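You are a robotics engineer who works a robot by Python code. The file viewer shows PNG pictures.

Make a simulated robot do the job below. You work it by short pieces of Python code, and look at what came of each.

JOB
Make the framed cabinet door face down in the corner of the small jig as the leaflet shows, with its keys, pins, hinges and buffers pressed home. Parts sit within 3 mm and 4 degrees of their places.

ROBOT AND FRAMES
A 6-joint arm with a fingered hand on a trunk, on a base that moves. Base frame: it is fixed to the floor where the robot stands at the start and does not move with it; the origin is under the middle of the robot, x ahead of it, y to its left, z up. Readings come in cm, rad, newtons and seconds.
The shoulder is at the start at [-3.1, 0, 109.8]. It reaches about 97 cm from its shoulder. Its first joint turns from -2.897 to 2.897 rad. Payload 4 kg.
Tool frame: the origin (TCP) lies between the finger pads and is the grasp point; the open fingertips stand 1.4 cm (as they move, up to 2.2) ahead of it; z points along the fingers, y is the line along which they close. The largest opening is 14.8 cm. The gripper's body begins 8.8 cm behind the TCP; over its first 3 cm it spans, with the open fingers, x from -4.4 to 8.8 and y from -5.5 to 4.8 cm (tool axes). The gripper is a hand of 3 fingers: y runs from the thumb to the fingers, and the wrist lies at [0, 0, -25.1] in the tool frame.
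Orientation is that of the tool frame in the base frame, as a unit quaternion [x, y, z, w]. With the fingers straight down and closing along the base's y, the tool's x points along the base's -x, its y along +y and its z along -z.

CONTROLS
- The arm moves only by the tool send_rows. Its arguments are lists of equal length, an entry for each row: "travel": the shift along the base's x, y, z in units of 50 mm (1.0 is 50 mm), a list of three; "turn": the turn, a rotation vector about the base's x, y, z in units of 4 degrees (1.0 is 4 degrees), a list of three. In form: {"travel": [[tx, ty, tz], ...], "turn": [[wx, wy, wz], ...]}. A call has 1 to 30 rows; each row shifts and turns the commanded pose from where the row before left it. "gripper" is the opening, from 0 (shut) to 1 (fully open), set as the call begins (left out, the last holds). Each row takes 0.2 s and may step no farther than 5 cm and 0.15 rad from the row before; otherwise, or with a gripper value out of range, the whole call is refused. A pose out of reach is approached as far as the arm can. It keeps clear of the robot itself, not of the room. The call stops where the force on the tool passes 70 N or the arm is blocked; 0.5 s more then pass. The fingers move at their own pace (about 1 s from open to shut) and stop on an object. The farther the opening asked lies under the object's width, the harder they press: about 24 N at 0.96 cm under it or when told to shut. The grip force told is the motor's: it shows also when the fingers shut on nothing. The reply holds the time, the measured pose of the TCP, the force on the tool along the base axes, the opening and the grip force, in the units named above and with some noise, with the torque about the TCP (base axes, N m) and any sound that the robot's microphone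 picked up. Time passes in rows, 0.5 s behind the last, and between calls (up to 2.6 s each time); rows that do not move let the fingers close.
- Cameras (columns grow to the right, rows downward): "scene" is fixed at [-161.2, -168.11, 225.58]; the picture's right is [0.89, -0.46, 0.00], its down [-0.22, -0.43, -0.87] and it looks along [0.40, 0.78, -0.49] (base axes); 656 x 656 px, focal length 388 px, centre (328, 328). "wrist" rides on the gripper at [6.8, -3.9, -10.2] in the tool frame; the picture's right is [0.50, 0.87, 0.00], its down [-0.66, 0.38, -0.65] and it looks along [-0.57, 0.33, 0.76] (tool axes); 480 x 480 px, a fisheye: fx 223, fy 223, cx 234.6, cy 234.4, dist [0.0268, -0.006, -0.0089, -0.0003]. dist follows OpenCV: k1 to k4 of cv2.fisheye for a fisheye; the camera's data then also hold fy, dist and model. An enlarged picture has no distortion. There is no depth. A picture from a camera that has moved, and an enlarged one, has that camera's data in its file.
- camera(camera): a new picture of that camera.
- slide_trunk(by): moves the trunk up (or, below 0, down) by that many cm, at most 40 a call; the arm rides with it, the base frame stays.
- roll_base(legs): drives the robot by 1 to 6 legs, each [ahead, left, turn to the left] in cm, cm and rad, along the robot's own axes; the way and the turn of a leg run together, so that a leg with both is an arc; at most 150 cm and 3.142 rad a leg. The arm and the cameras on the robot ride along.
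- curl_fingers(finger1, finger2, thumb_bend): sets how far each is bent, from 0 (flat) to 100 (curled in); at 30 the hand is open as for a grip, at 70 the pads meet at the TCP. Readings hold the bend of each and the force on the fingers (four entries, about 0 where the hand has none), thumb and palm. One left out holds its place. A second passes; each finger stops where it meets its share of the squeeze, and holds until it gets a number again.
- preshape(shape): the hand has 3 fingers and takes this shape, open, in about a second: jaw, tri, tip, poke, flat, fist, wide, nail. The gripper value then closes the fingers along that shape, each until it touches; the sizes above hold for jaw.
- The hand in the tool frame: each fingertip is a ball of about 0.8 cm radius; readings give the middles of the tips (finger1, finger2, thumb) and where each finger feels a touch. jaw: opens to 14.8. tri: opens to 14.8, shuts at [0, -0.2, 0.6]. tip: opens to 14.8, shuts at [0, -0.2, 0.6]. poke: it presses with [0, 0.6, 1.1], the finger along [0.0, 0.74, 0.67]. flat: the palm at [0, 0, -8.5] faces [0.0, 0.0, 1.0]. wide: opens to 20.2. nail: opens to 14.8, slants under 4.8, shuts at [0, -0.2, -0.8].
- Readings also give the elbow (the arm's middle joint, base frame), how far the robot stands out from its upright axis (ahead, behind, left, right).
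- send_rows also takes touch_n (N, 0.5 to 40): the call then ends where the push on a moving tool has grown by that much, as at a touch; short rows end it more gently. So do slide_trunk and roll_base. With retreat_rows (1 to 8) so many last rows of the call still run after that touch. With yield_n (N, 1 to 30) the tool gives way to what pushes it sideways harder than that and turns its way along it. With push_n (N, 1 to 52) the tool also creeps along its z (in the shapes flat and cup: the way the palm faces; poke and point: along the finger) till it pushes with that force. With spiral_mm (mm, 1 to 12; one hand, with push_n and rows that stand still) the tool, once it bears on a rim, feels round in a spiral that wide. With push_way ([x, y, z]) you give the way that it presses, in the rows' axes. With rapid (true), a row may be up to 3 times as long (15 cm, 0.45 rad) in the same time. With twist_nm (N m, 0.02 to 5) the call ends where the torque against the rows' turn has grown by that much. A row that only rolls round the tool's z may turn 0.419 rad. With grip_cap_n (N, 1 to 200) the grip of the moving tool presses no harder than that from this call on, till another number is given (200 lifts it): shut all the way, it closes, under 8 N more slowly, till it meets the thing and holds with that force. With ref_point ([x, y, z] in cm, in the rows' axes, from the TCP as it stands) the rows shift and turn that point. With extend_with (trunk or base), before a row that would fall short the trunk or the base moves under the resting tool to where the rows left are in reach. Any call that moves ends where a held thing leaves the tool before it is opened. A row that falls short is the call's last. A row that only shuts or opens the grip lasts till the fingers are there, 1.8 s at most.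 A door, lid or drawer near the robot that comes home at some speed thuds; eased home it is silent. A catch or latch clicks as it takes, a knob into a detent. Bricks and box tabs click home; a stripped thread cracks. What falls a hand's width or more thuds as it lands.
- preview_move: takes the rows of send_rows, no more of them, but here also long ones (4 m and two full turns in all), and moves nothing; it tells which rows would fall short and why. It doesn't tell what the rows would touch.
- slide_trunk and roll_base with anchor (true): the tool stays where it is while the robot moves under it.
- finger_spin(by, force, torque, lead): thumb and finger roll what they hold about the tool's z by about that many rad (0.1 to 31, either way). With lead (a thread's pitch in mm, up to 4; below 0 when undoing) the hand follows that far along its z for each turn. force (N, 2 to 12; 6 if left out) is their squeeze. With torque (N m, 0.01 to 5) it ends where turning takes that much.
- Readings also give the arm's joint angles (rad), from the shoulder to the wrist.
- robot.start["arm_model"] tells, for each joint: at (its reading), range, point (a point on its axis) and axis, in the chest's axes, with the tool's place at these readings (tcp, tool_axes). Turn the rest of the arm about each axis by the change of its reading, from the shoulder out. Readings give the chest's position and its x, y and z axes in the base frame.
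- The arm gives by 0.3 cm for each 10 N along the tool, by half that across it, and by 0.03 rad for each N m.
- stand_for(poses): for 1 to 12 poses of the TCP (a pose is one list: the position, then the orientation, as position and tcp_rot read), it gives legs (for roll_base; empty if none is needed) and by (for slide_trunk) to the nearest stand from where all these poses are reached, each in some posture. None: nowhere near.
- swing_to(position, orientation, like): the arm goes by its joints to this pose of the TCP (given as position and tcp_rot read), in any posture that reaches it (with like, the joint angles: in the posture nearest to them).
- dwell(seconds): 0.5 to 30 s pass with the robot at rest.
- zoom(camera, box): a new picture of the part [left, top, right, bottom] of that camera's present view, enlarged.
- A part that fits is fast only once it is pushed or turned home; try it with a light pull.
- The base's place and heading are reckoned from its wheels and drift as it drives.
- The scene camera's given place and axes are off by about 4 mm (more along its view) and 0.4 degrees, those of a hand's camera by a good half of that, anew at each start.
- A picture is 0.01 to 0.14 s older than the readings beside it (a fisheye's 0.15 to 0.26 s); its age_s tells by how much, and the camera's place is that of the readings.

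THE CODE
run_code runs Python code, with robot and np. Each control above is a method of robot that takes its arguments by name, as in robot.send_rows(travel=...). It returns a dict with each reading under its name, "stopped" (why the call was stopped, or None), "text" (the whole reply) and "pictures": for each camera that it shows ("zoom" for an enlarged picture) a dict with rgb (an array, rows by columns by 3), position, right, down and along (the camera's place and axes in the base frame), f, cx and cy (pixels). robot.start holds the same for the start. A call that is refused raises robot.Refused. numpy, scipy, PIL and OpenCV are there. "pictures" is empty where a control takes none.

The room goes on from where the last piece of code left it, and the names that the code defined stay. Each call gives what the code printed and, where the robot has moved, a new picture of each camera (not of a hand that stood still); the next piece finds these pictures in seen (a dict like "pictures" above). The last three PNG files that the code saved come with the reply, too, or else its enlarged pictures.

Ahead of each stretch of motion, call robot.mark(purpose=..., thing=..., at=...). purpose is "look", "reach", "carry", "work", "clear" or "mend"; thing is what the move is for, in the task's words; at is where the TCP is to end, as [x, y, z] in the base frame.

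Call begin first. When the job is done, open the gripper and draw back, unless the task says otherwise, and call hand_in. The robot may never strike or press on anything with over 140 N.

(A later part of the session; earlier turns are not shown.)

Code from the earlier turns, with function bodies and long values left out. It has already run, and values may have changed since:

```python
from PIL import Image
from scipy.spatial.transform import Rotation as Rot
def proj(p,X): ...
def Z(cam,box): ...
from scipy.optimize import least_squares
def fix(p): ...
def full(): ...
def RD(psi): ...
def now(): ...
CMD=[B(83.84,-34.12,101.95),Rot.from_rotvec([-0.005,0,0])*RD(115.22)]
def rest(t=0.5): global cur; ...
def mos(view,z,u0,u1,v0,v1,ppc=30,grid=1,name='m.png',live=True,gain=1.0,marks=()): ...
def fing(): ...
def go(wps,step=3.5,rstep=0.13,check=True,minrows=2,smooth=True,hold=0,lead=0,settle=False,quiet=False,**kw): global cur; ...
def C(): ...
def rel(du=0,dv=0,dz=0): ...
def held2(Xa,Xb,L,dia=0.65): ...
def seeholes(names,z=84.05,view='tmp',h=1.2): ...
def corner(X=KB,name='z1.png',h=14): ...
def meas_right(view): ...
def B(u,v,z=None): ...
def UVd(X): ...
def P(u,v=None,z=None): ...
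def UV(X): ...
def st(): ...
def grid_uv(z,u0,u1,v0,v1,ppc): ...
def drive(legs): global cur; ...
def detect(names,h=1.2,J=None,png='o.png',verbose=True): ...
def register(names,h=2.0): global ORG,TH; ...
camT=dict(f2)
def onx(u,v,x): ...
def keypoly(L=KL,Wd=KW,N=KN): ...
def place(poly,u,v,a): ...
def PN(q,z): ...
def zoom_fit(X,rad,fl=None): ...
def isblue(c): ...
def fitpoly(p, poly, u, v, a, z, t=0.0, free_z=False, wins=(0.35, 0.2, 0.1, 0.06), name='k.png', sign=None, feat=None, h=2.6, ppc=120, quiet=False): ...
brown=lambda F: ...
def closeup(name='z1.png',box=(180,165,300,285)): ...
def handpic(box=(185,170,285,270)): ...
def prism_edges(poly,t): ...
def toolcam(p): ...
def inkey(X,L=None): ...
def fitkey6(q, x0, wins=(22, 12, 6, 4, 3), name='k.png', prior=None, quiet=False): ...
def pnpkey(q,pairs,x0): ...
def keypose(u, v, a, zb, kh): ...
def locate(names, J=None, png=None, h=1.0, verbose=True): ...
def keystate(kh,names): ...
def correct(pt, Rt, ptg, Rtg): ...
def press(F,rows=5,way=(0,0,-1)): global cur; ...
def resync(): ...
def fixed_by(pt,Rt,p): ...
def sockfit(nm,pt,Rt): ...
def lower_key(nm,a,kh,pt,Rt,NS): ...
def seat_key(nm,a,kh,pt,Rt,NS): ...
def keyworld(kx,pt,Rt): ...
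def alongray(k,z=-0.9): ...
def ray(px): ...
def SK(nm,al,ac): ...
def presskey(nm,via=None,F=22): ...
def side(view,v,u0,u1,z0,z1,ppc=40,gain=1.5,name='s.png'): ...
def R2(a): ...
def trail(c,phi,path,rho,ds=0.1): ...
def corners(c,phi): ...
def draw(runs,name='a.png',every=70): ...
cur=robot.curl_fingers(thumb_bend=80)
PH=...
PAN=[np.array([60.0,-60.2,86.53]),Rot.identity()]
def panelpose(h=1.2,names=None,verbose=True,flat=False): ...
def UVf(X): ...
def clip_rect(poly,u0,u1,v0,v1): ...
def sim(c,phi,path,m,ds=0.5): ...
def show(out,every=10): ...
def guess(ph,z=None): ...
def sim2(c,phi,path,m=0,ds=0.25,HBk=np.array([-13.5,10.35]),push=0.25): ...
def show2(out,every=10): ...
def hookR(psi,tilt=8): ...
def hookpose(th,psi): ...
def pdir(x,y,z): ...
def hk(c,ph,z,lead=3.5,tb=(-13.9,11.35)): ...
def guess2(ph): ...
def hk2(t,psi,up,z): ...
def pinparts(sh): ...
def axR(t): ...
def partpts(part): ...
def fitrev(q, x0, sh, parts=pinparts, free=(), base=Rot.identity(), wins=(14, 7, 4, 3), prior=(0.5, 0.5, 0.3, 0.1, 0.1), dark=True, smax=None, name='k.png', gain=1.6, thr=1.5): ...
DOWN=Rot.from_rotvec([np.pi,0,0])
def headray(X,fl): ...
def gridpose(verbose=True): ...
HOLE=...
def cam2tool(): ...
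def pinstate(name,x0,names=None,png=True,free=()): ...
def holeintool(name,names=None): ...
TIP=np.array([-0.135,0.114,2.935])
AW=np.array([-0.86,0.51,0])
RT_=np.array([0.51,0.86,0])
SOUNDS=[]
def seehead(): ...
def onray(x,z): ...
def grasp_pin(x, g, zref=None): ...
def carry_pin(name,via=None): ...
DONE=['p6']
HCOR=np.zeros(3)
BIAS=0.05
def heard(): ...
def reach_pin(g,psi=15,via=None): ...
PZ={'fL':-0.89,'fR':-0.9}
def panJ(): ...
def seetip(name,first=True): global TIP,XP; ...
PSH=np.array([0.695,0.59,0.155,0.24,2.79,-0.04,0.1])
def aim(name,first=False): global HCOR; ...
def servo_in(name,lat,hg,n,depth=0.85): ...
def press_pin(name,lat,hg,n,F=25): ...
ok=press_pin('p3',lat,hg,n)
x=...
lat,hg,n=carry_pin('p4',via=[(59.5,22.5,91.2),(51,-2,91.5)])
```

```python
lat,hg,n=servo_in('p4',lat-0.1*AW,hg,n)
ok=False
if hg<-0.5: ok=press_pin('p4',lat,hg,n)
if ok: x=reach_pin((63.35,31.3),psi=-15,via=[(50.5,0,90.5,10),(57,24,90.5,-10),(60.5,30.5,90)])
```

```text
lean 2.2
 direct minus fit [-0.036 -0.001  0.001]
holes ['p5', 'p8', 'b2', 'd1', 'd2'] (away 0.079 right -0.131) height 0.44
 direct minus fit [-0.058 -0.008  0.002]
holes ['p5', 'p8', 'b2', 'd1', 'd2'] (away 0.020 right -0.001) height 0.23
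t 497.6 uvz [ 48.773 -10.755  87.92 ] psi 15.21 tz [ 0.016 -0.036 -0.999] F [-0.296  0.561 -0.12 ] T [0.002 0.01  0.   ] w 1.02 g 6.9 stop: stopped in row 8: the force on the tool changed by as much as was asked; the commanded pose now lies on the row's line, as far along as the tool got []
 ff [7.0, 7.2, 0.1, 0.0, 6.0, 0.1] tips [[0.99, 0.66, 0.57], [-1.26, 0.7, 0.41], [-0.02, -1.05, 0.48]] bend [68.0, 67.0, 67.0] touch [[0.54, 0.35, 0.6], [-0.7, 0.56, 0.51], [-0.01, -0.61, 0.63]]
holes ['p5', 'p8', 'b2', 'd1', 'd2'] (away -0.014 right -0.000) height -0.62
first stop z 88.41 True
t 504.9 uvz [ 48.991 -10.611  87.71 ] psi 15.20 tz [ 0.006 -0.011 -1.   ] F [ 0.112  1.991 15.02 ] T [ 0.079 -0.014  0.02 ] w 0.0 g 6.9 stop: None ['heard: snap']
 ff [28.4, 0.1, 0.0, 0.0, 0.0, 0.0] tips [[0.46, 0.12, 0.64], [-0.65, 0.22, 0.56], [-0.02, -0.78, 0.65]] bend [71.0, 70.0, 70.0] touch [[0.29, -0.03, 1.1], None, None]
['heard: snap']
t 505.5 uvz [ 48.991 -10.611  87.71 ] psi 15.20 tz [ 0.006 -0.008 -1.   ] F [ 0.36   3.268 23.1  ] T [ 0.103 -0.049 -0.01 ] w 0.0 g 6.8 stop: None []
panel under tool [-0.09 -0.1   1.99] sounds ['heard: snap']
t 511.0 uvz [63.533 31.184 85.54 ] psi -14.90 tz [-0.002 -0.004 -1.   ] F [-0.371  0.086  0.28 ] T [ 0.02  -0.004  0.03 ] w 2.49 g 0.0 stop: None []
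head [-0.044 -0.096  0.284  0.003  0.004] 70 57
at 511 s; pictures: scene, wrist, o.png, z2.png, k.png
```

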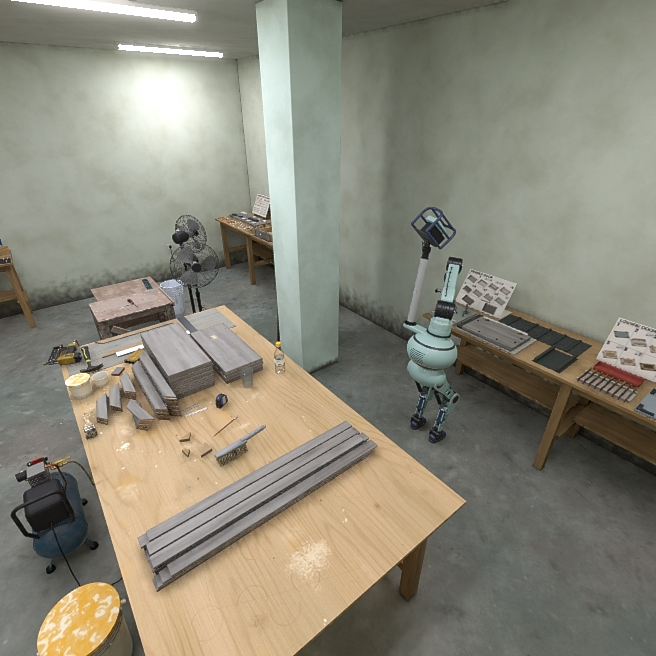

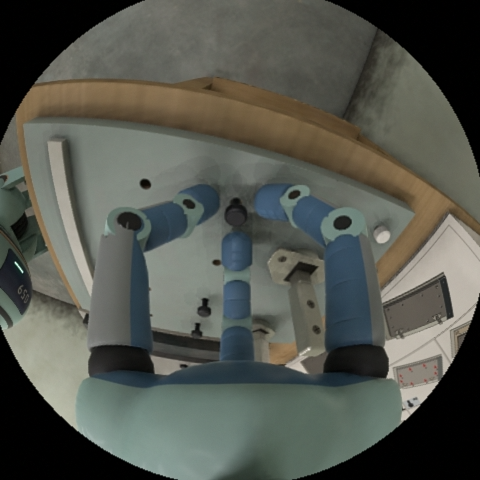

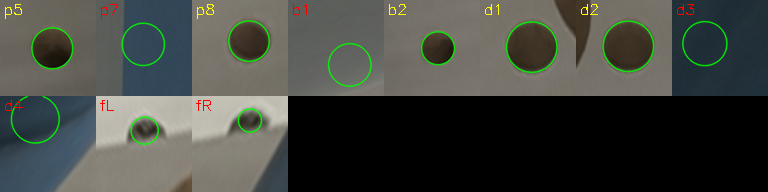

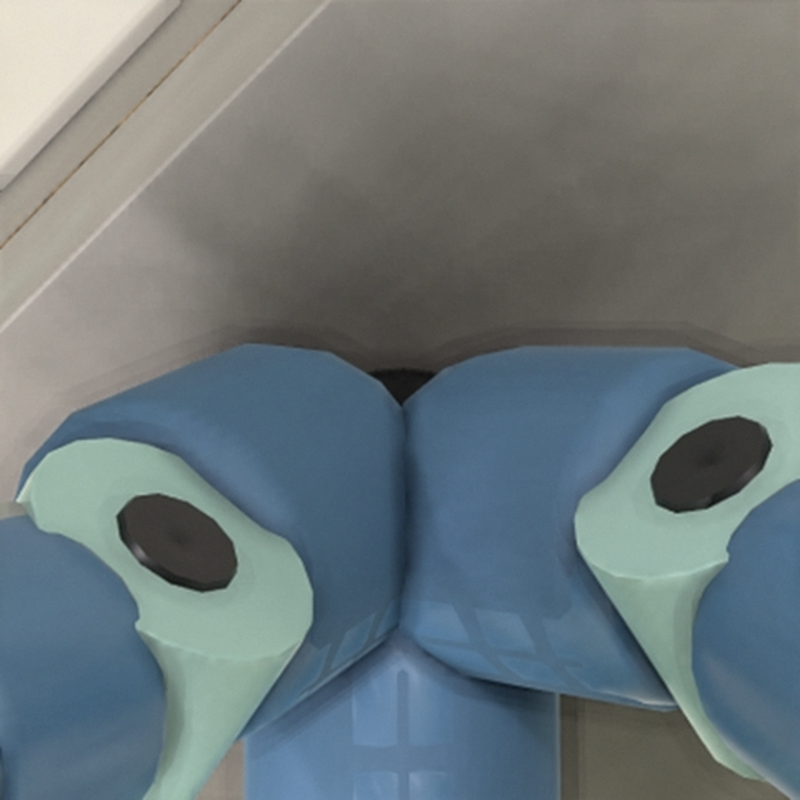

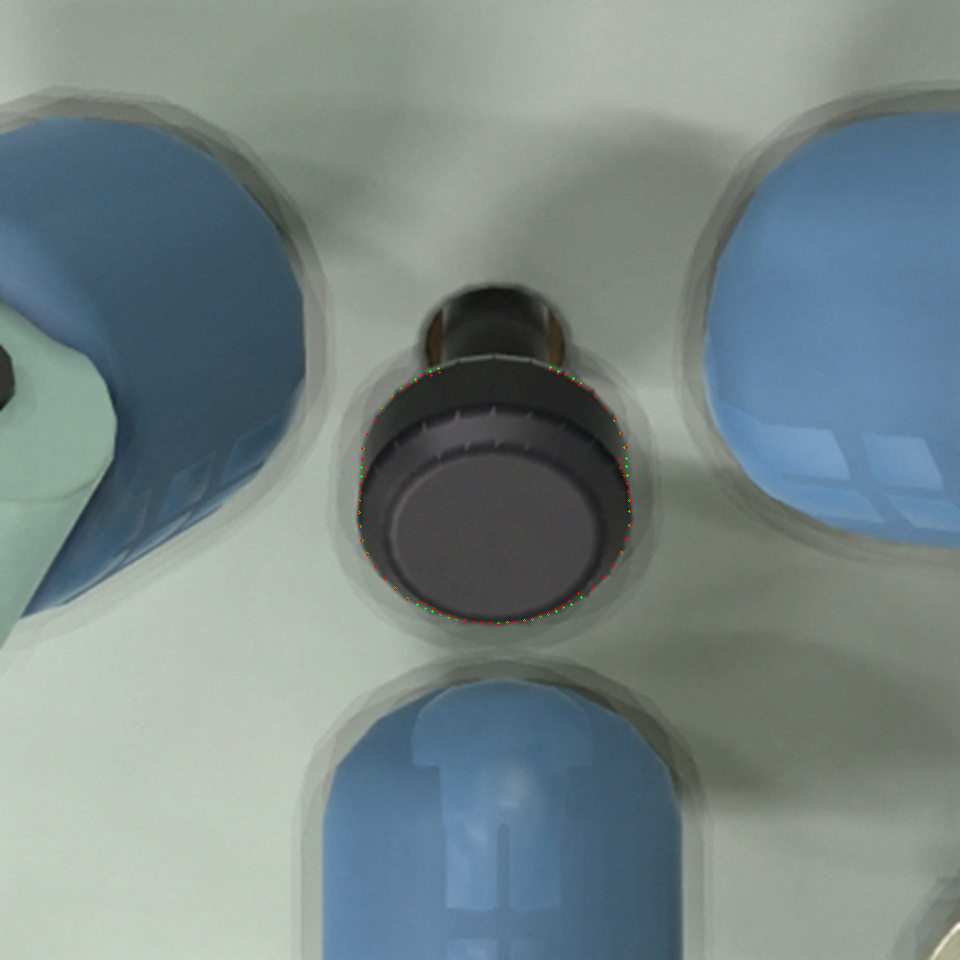

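```python
HV=[]
z=zoom_fit(P(69.7,27.3,87.2),4.3); HV.append(z); Image.fromarray(np.clip(z['rgb']*1.3,0,255).astype(np.uint8)).resize((960,960),Image.LANCZOS).save('h.png')
mos('V36',85.05,64,78,12,35,ppc=40,gain=1.3,name=None)
w=grasp_pin(x,(63.35,31.3))
lat,hg,n=carry_pin('p8',via=[(59,29,91.2,-12),(58,10,91.5,8),(66,-14,91.5)])
```

```text
grasp shift [ 0.11 -0.16 -0.02]
t 513.1 uvz [63.186 31.286 85.63 ] psi -14.90 tz [-0.002 -0.004 -1.   ] F [ 0.527 -0.064  0.2  ] T [-0.015 -0.028  0.02 ] w 1.06 g 7.1 stop: None []
 ff [6.4, 6.6, 0.0, 0.0, 5.7, 0.1] tips [[1.15, 0.64, 0.56], [-1.14, 0.52, 0.64], [-0.02, -1.2, 0.53]] bend [67.0, 68.0, 67.0] touch [[0.57, 0.39, 0.58], [-0.58, 0.45, 0.62], [-0.05, -0.6, 0.67]]
t 519.5 uvz [ 69.019 -24.69   89.65 ] psi 15.04 tz [-0.004 -0.007 -1.   ] F [0.056 0.254 0.22 ] T [0. 0. 0.] w 1.11 g 7.0 stop: None []
 ff [6.7, 6.6, 0.0, 0.0, 5.3, 0.0] tips [[1.19, 0.63, 0.53], [-1.14, 0.52, 0.64], [-0.02, -1.2, 0.53]] bend [68.0, 68.0, 67.0] touch [[0.49, 0.43, 0.49], [-0.56, 0.39, 0.61], [-0.06, -0.61, 0.49]]
pin [-0.134  0.12   0.193  0.015  0.031] 85 52 tip [-0.048  0.077  2.981]
too few ['p7', 'b1']
 direct minus fit [ 0.071  0.133 -0.001]
holes [] (away -0.017 right -0.034) height 1.04
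at 519 s; pictures: scene, wrist, h.png, k.png, o.png
```

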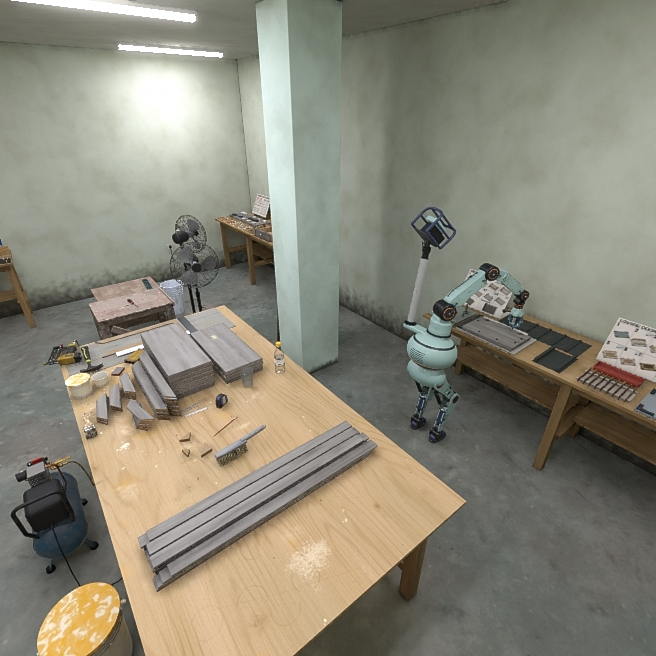

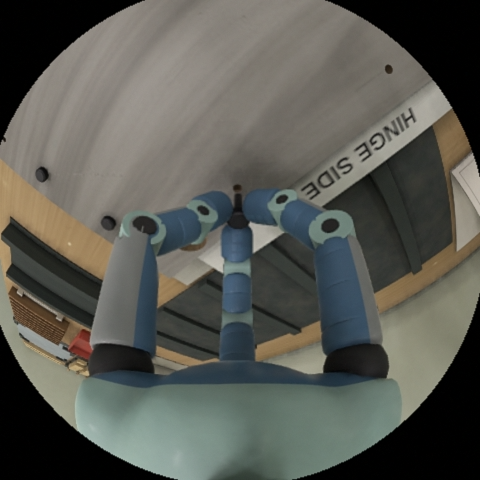

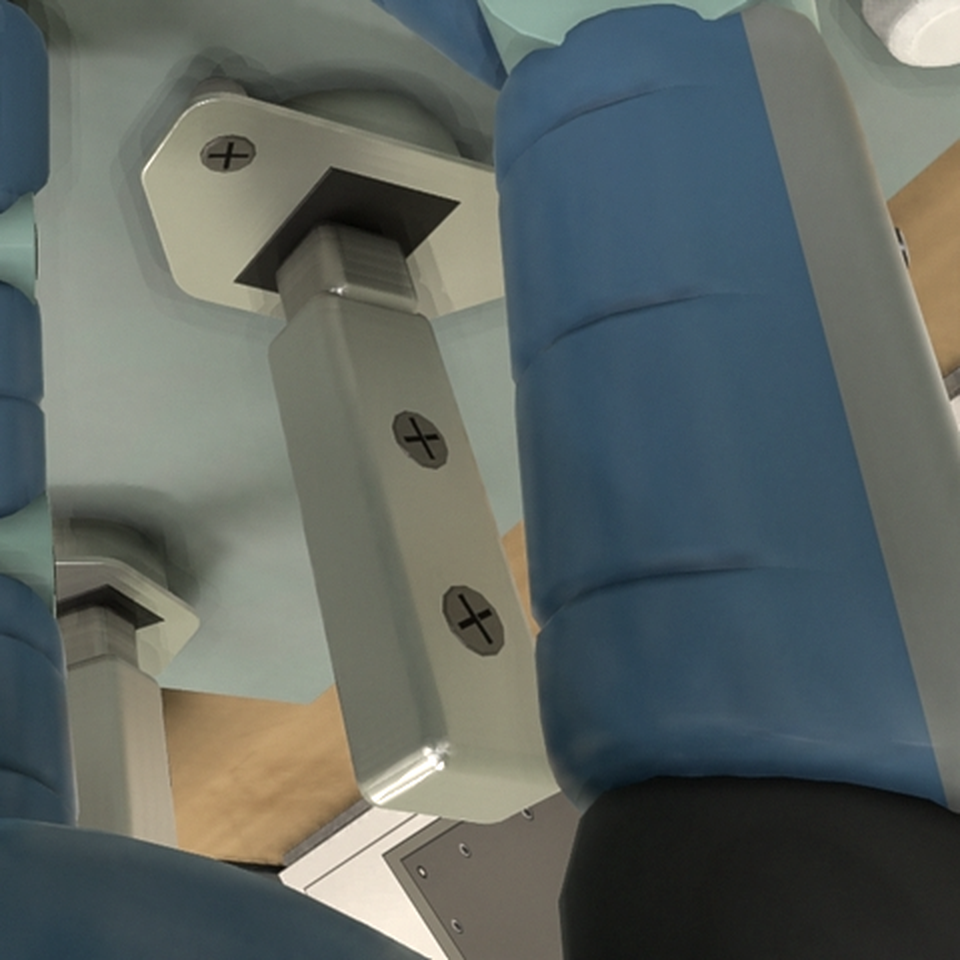

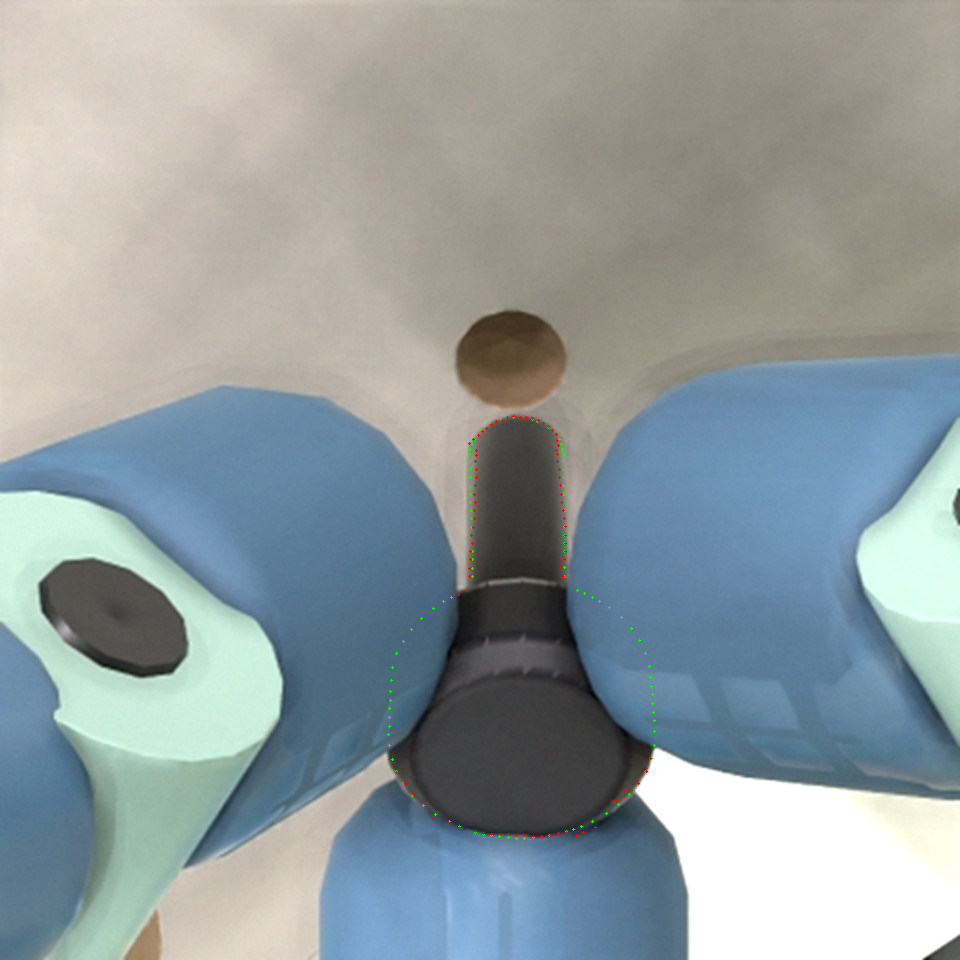

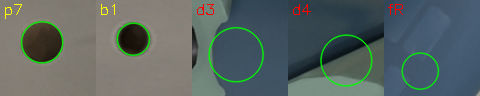

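```python
def detect2(names,h):
    J=panJ(); d=detect([k for k in names if k not in DONE],h,J,'o.png',False); fl=full(); f=fix(fl)
    for k in DONE:
        if not k.startswith('p'): continue
        X=P(*(np.array(J[k])+[0,0,0.59])); uv=proj(f,X)
        if np.hypot(uv[0]-234.6,uv[1]-234.4)>245 or uv.min()<12 or uv.max()>468 or np.linalg.norm(X-f['position'])>32 or np.linalg.norm(X-now()[0])<3.5: continue
        try:
            z=zoom_fit(X,1.5,fl); x,s,inf=fitrev(z,np.r_[X,0,0],PSH,parts=lambda sh:pinparts(sh)[:1],base=DOWN,prior=(0.4,0.4,0.02,0.005,0.005),name=None,wins=(20,10,5,3))
        except Exception as e: continue
        if inf['inl']>=40 and inf['inl']>0.8*inf['n']: d[k]=dict(X=x[:3],o=z['position'],zoff=0.59)
    return d
def panelpose(h=1.2,names=None,verbose=True,flat=False):
    d=detect2(names or list(PH),h); ns=list(d)
    if len(ns)<3: print('too few',ns); return
    o=UVf(d[ns[0]]['o']); D=np.array([UVf(d[n]['X'])-o for n in ns]); D/=np.linalg.norm(D,axis=1,keepdims=True); X=np.array([list(PH[n])+[PZ.get(n,0)+d[n].get('zoff',0)] for n in ns])
    R0=Rot.from_rotvec([0,0,-np.pi/2]); c0=np.array([58.98,-17.68,85.55])
    def res(y):
        c=Rot.from_rotvec(y[3:]).apply(R0.apply(X))+c0+y[:3]-o; ds=np.linalg.norm(c,axis=1,keepdims=True)
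        return np.r_[((c/ds-D)*np.sqrt(ds*15)/0.02).ravel(),y[3:5]/0.004]
    s=least_squares(res,np.zeros(6),loss='soft_l1',f_scale=2); y=s.x
    PAN[0]=c0+y[:3]; PAN[1]=Rot.from_rotvec(y[3:])*R0
    if verbose: print('panel on',ns,'centre',PAN[0].round(2),np.degrees(y[3:]).round(2),'res',(np.linalg.norm(s.fun[:-2].reshape(-1,3),axis=1)*0.02).round(3))
    return d
panelpose(0.8); lat,hg,n=aim('p8',True)
```

```text
panel on ['p7', 'p8', 'b1', 'p1', 'p2'] centre [ 58.82 -17.67  85.5 ] [ 0.02 -0.15  0.01] res [0.001 0.007 0.017 0.003 0.021]
 direct minus fit [ 0.001  0.02  -0.   ]
holes ['p7', 'b1', 'p1', 'p2'] (away 0.005 right -0.030) height 1.07
at 519 s; pictures: o.png
```

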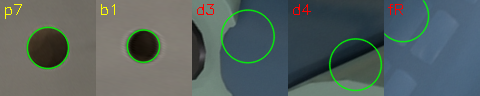

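```python
lat,hg,n=servo_in('p8',lat-0.05*AW,hg,n)
ok=False
if hg<-0.5: ok=press_pin('p8',lat,hg,n)
if ok: x=reach_pin((63.35,19.3),psi=-15,via=[(66,-14,90.5,10),(58.5,7,90.5,-8),(59.5,17,90)])
```

```text
lean 2.0
 direct minus fit [-0.029  0.028  0.001]
holes ['p7', 'p1', 'p2'] (away 0.085 right -0.071) height 0.35
 direct minus fit [-0.031  0.017  0.001]
holes ['p7', 'p1', 'p2'] (away 0.061 right 0.024) height 0.16
t 524.6 uvz [ 68.828 -24.737  88.02 ] psi 15.06 tz [ 0.029 -0.021 -0.999] F [0.374 0.218 1.08 ] T [0.   0.   0.01] w 1.13 g 6.9 stop: None []
 ff [6.3, 7.0, 0.0, 0.0, 5.2, 0.1] tips [[1.18, 0.58, 0.53], [-1.05, 0.66, 0.48], [-0.02, -1.2, 0.53]] bend [67.0, 68.0, 67.0] touch [[0.76, 0.38, 0.49], [-0.6, 0.43, 0.52], [-0.04, -0.64, 0.51]]
holes ['p7', 'd4', 'p1', 'p2'] (away -0.003 right 0.013) height -0.73
first stop z 88.24 True
t 531.9 uvz [ 69.031 -24.621  87.49 ] psi 14.89 tz [ 0.014 -0.005 -1.   ] F [ 0.926  0.353 14.48 ] T [ 0.041  0.003 -0.01 ] w 0.0 g 4.9 stop: None ['heard: snap']
 ff [17.3, 12.8, 0.0, 0.1, 14.4, 0.0] tips [[0.72, 0.25, 0.58], [-0.64, 0.24, 0.68], [-0.04, -0.75, 0.61]] bend [70.0, 70.0, 70.0] touch [[0.5, 0.06, 1.21], [-0.43, 0.16, 1.11], [-0.02, -0.55, 1.06]]
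['heard: snap']
t 532.4 uvz [ 69.031 -24.621  87.49 ] psi 14.89 tz [ 0.013 -0.007 -1.   ] F [ 0.051 -0.456 23.93 ] T [ 0.006 -0.021  0.05 ] w 0.0 g 4.8 stop: None []
panel under tool [-0.06 -0.14  1.85] sounds ['heard: snap']
t 538.0 uvz [63.444 19.305 85.64 ] psi -14.90 tz [-0.001 -0.003 -1.   ] F [ 0.101  0.449 -0.02 ] T [-0.012 -0.008  0.   ] w 2.44 g 0.1 stop: None []
head [-0.114 -0.083  0.362  0.002  0.005] 69 53
at 538 s; pictures: scene, wrist, o.png, z2.png, k.png
```

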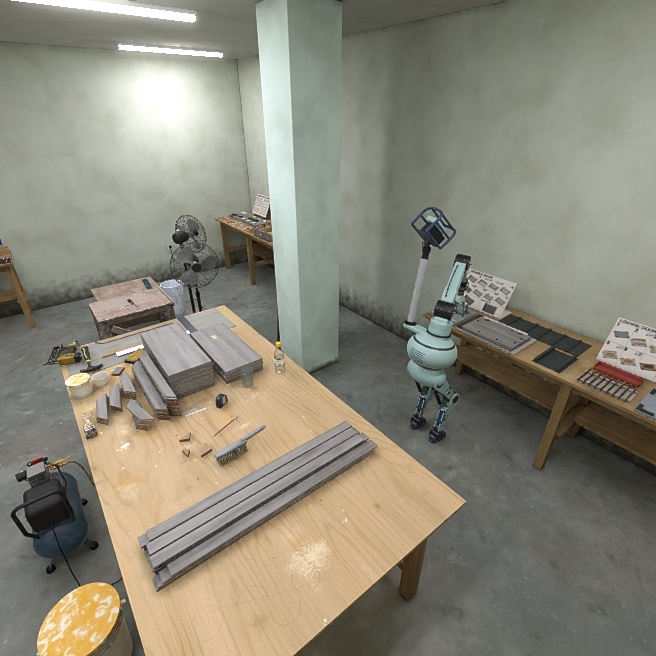

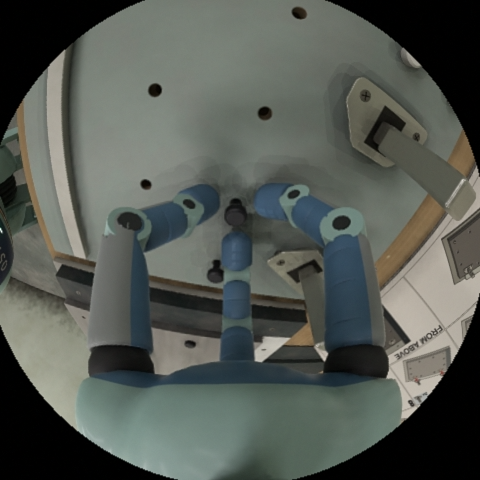

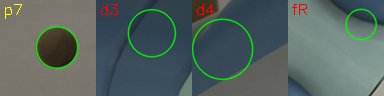

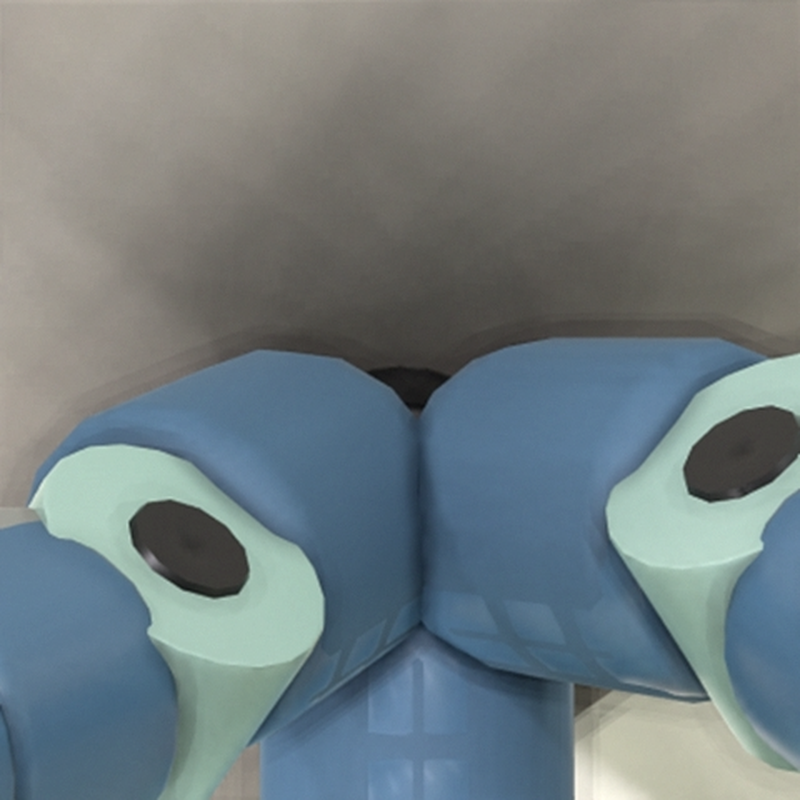

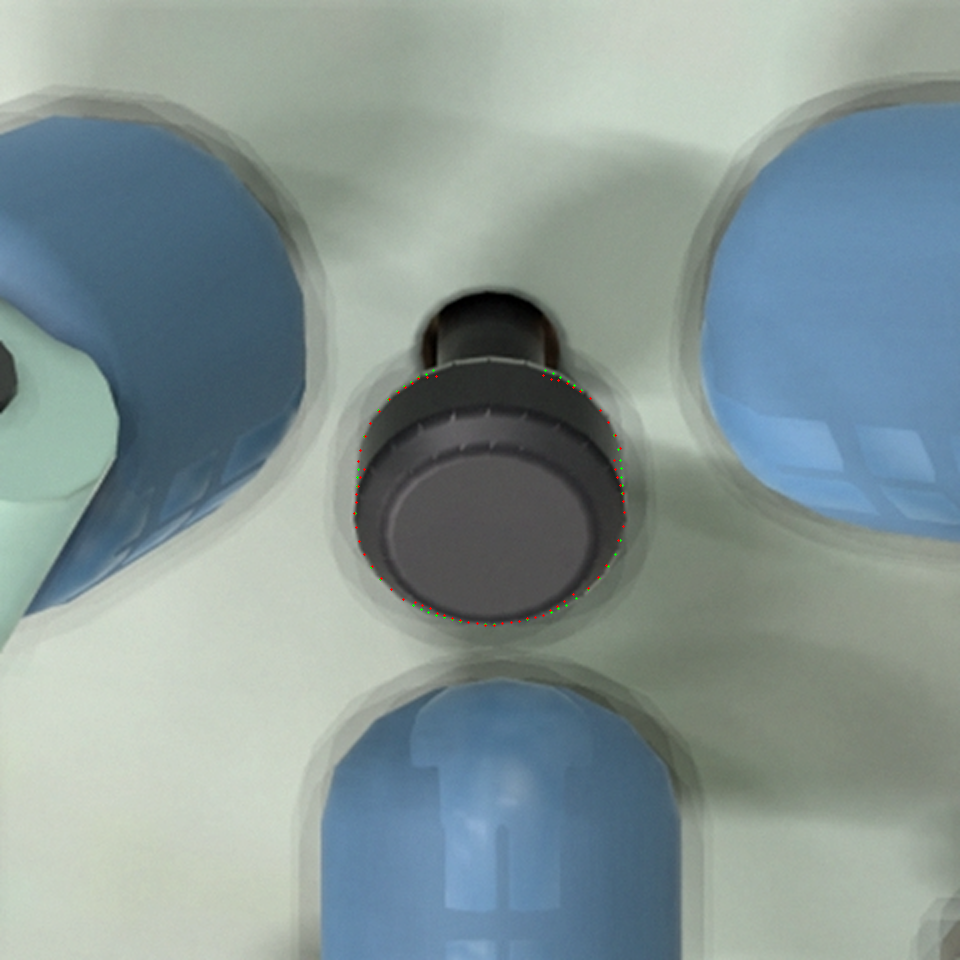

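```python
mos('V37',85.05,65,77,22,33,ppc=80,gain=1.3,name='h.png'); HV.append(zoom_fit(P(69.7,27.3,87.5),4.5)); HV.append(zoom_fit(P(70,15.5,87.2),4.3))
w=grasp_pin(x,(63.35,19.3))
lat,hg,n=carry_pin('p7',via=[(59.5,17,91.2,-14),(60,4,91.5,0),(66,-6,91.5)])
```

```text
grasp shift [ 0.03 -0.14  0.07]
t 540.0 uvz [63.366 19.379 85.61 ] psi -14.90 tz [-0.001 -0.003 -1.   ] F [-0.298  0.094 -0.16 ] T [0.021 0.006 0.02 ] w 0.93 g 6.9 stop: None []
 ff [6.7, 6.6, 0.0, 0.0, 6.2, 0.0] tips [[1.13, 0.56, 0.58], [-1.29, 0.66, 0.61], [-0.04, -1.1, 0.65]] bend [68.0, 67.0, 68.0] touch [[0.54, 0.47, 0.59], [-0.71, 0.39, 0.46], [0.06, -0.54, 0.6]]
t 544.7 uvz [ 69.076 -10.601  89.55 ] psi 14.95 tz [ 0.006 -0.005 -1.   ] F [-0.044 -0.246  0.2  ] T [-0.015 -0.028  0.03 ] w 0.92 g 6.9 stop: None []
 ff [6.6, 6.6, 0.1, 0.0, 5.6, 0.0] tips [[1.13, 0.56, 0.58], [-1.29, 0.66, 0.61], [-0.04, -1.1, 0.65]] bend [68.0, 67.0, 68.0] touch [[0.59, 0.41, 0.57], [-0.78, 0.53, 0.63], [-0.07, -0.52, 0.6]]
pin [-0.168  0.162  0.162  0.027 -0.02 ] 75 35 tip [-0.224  0.088  2.95 ]
 direct minus fit [ 0.042  0.006 -0.   ]
holes ['d1', 'd2', 'fL', 'p6'] (away -0.108 right -0.186) height 0.93
at 545 s; pictures: scene, wrist, h.png, k.png, o.png
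```

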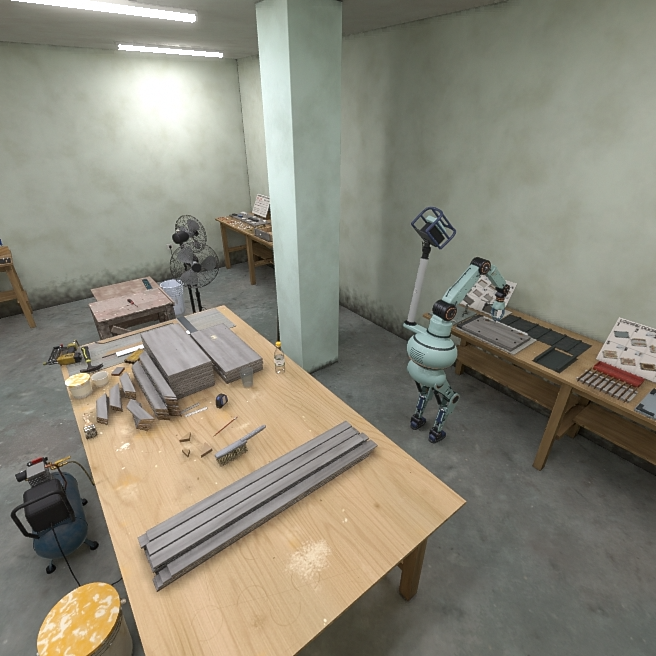

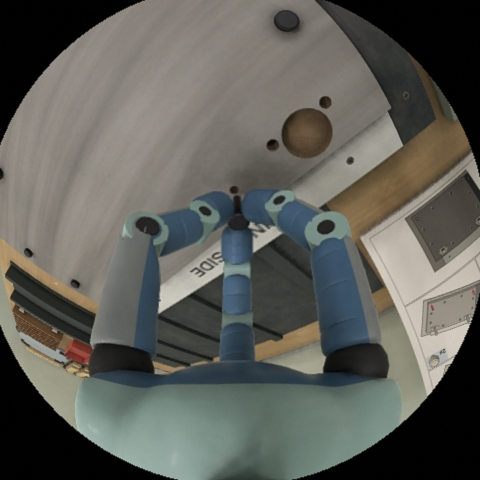

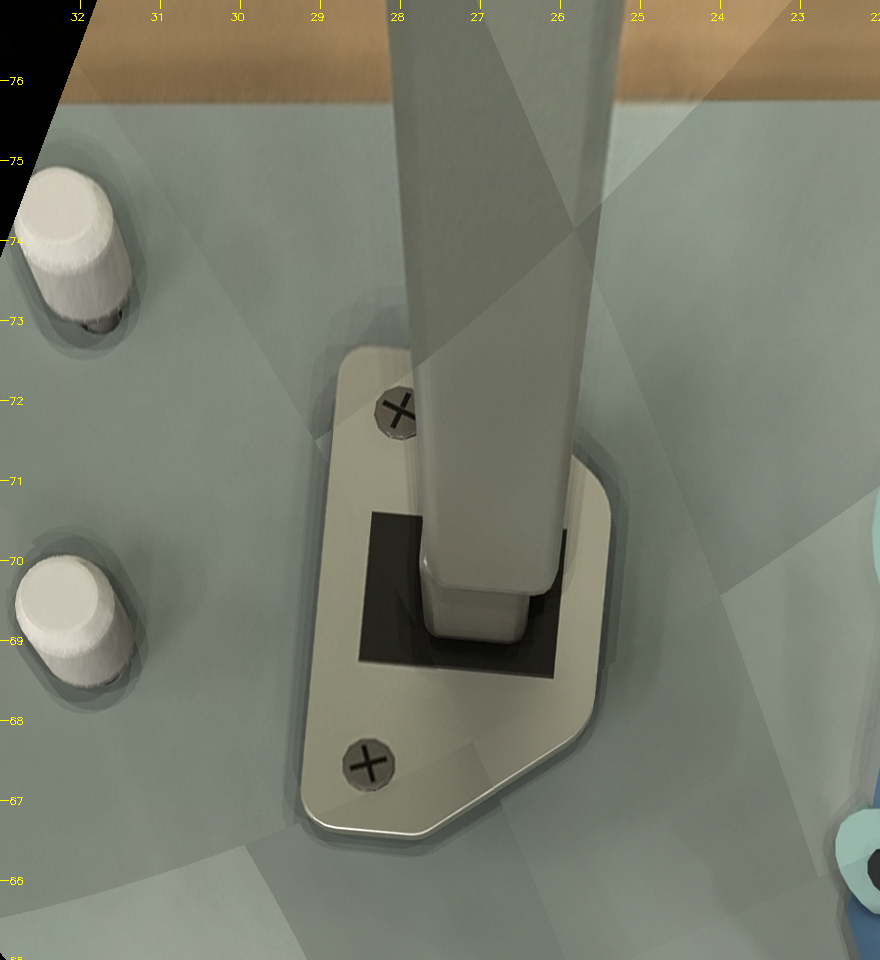

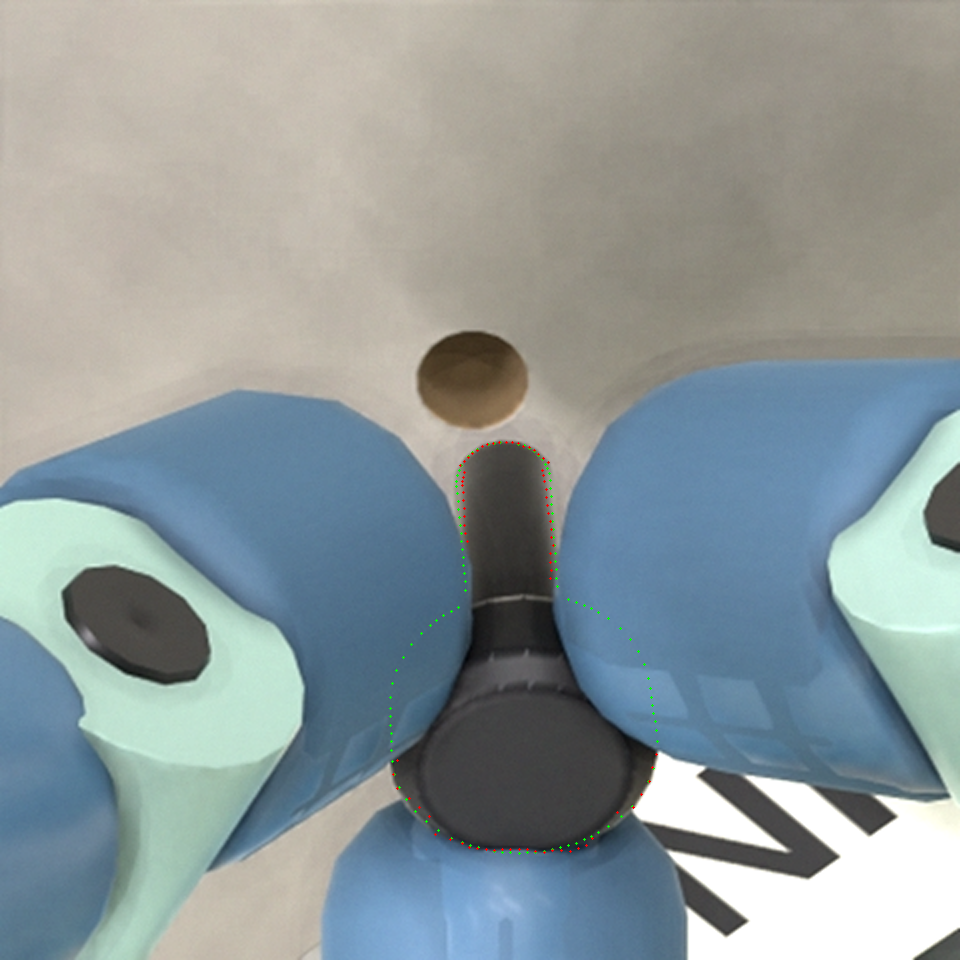

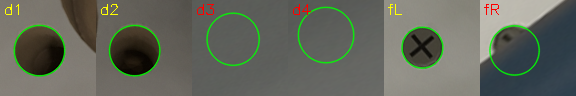

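```python
z=Z('wrist',[395,165,480,280]); Image.fromarray(np.clip(z['rgb']*1.3,0,255).astype(np.uint8)).rotate(180).resize((960,960),Image.LANCZOS).save('leaf.png')
lat,hg,n=servo_in('p7',lat,hg,n)
ok=False
if hg<-0.5: ok=press_pin('p7',lat,hg,n)
if ok: x=reach_pin((63.35,13.3),psi=15,via=[(66,-3,90.5),(63,8,90)])
Image.open('leaf.png').save('leaf2.png')
```

```text
lean 2.2
 direct minus fit [0.027 0.02  0.001]
holes ['d1', 'd2', 'fL', 'p6'] (away -0.026 right 0.078) height 0.22
t 548.6 uvz [ 68.817 -10.626  87.82 ] psi 14.87 tz [ 0.023  0.019 -1.   ] F [-0.011  0.053  2.05 ] T [-0.01   0.002 -0.01 ] w 0.95 g 7.5 stop: None []
 ff [7.4, 7.7, 0.0, 0.1, 6.0, 0.0] tips [[1.18, 0.61, 0.64], [-1.12, 0.65, 0.5], [-0.04, -1.1, 0.65]] bend [68.0, 67.0, 68.0] touch [[0.6, 0.43, 0.62], [-0.67, 0.47, 0.59], [0.01, -0.54, 0.62]]
holes ['d1', 'd2', 'fL', 'p6', 'p1'] (away -0.042 right 0.068) height -0.73
first stop z 88.41 True
t 556.2 uvz [ 68.761 -10.544  87.44 ] psi 14.95 tz [ 0.01  -0.007 -1.   ] F [ 0.719  1.924 15.45 ] T [0.014 0.079 0.02 ] w 0.01 g 5.2 stop: None ['heard: snap']
 ff [14.2, 13.0, 0.0, 0.0, 20.1, 0.1] tips [[0.55, 0.39, 0.7], [-0.74, 0.36, 0.55], [-0.02, -0.58, 0.6]] bend [70.0, 70.0, 70.0] touch [[0.34, 0.25, 1.17], [-0.46, 0.18, 1.14], [-0.04, -0.43, 1.13]]
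['heard: snap']
t 556.8 uvz [ 68.749 -10.553  87.44 ] psi 14.95 tz [ 0.01  -0.007 -1.   ] F [-1.555  2.614 23.44 ] T [ 0.015  0.028 -0.04 ] w 0.01 g 5.1 stop: None []
panel under tool [-0.12 -0.04  1.8 ] sounds ['heard: snap']
t 561.0 uvz [63.357 13.185 85.56 ] psi 15.04 tz [ 0.005 -0.007 -1.   ] F [ 0.037 -0.078 -0.16 ] T [-0.018  0.013  0.01 ] w 2.44 g 0.1 stop: None []
head [-0.103  0.067  0.247  0.001  0.004] 55 48
at 561 s; pictures: scene, wrist, z2.png, k.png, leaf2.png
```

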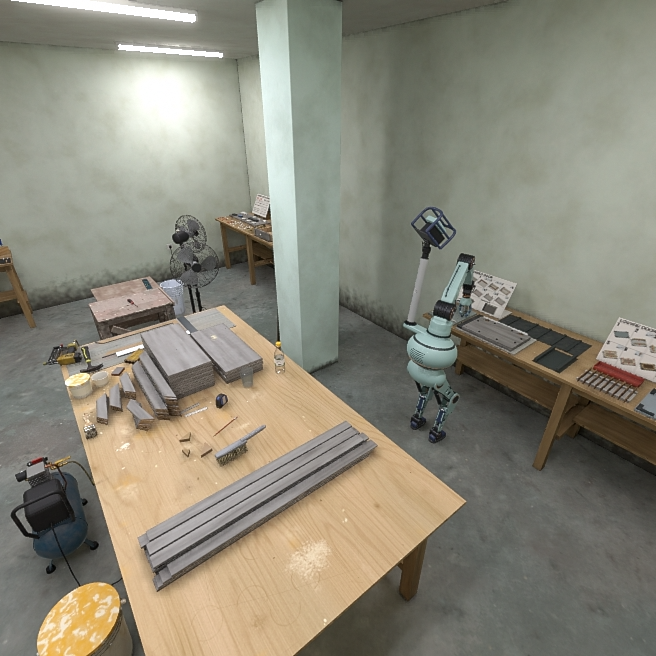

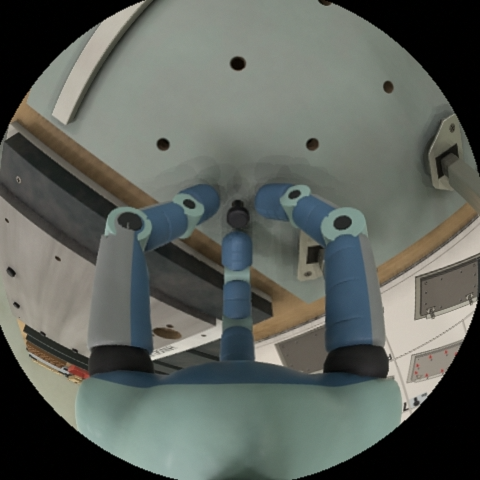

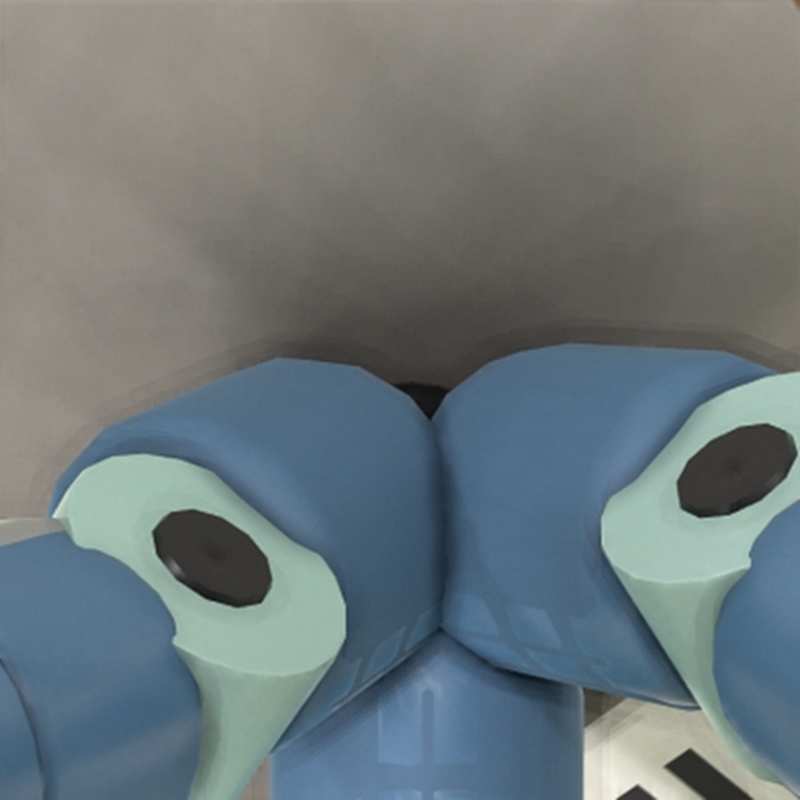

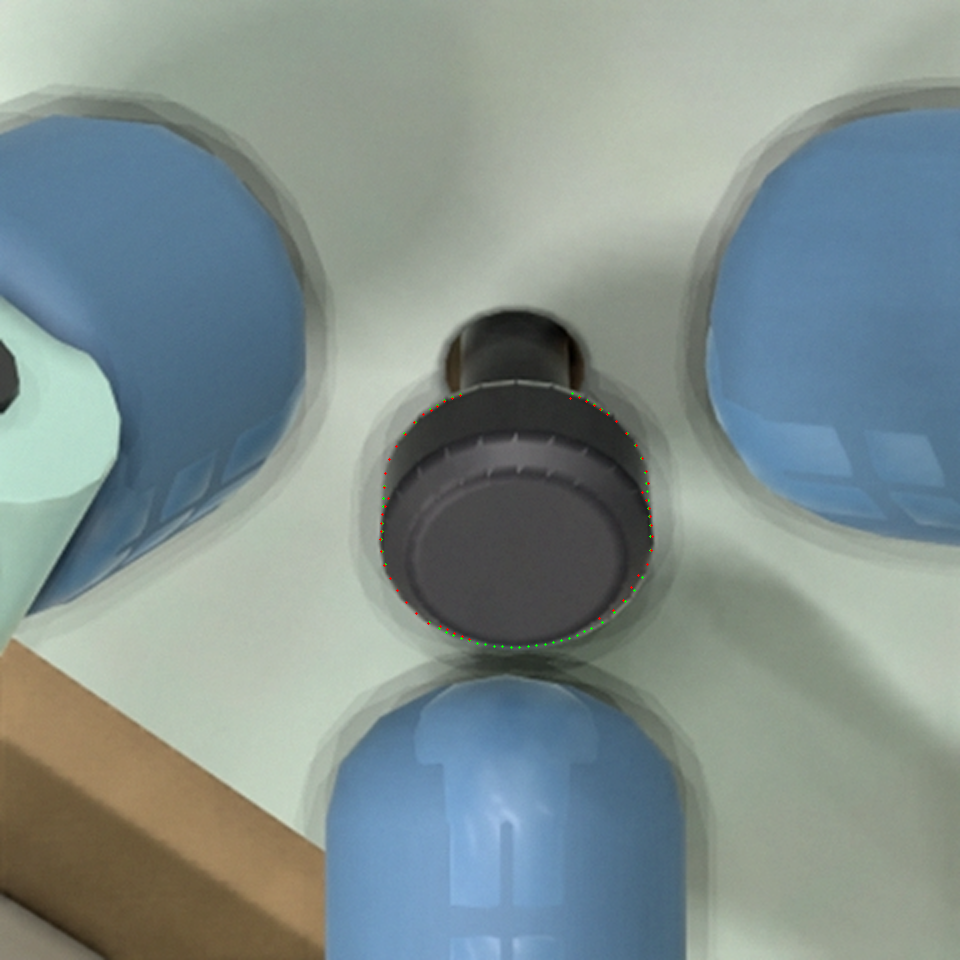

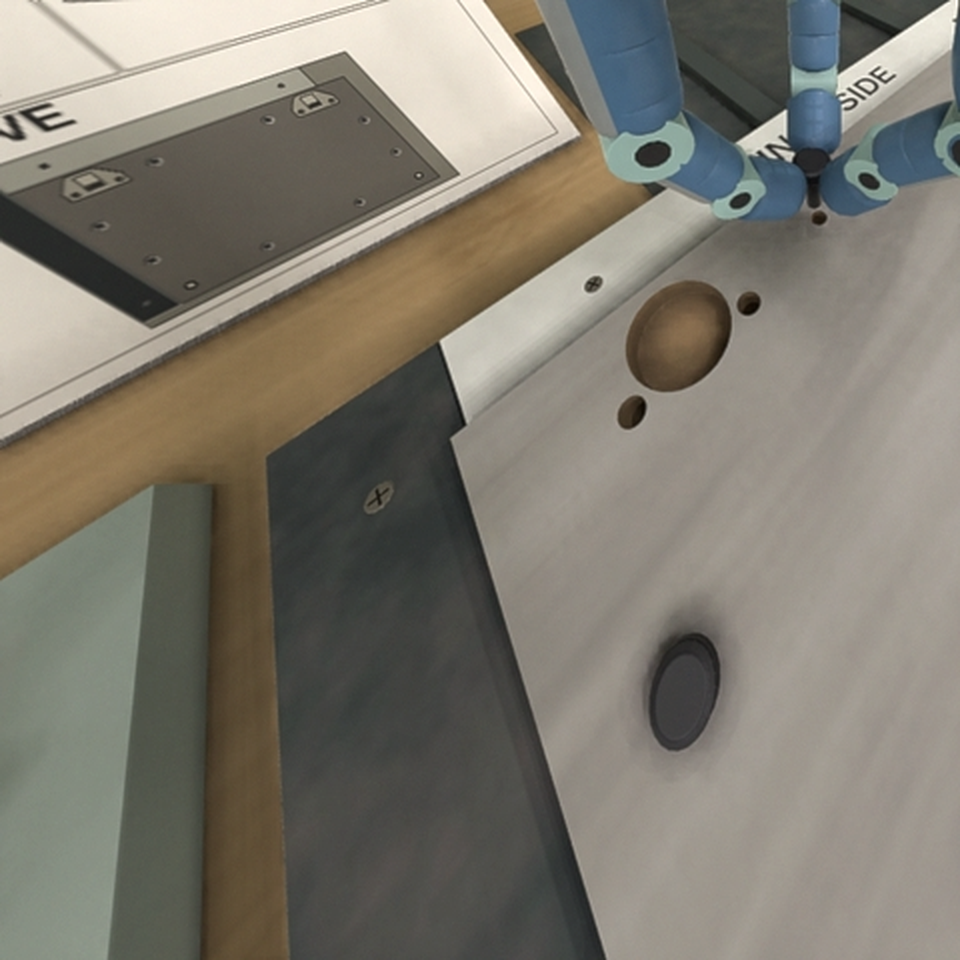

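```python
mos('V38',85.05,65,77,10,21,ppc=80,gain=1.3,name='h.png')
w=grasp_pin(x,(63.35,13.3))
lat,hg,n=carry_pin('p5',via=[(60,8.5,91.2)])
```

```text
grasp shift [ 0.03  0.01 -0.03]
t 562.8 uvz [63.345 13.176 85.61 ] psi 15.04 tz [ 0.005 -0.007 -1.   ] F [-0.058  0.071  0.02 ] T [-0.02   0.004  0.   ] w 0.92 g 7.5 stop: None []
 ff [6.8, 7.0, 0.1, 0.0, 6.2, 0.0] tips [[1.12, 0.63, 0.45], [-1.12, 0.65, 0.61], [-0.02, -1.21, 0.63]] bend [67.0, 68.0, 68.0]
t 566.5 uvz [54.981 -0.446 89.69 ] psi 15.04 tz [ 0.002 -0.007 -1.   ] F [-0.001  0.163  0.14 ] T [ 0.024 -0.035  0.03 ] w 0.99 g 6.8 stop: None []
 ff [6.3, 7.0, 0.0, 0.0, 5.6, 0.1] tips [[1.27, 0.72, 0.52], [-1.12, 0.65, 0.61], [-0.02, -1.21, 0.63]] bend [67.0, 68.0, 68.0] touch [[0.78, 0.53, 0.49], [-0.57, 0.36, 0.58], [0.01, -0.5, 0.51]]
pin [-0.109  0.192  0.178  0.004  0.028] 84 65 tip [-0.031  0.181  2.967]
 direct minus fit [ 0.024 -0.014 -0.   ]
holes ['b1', 'b2', 'd1', 'd2', 'p4'] (away -0.033 right -0.263) height 1.10
at 566 s; pictures: scene, wrist, h.png, k.png, o.png
```

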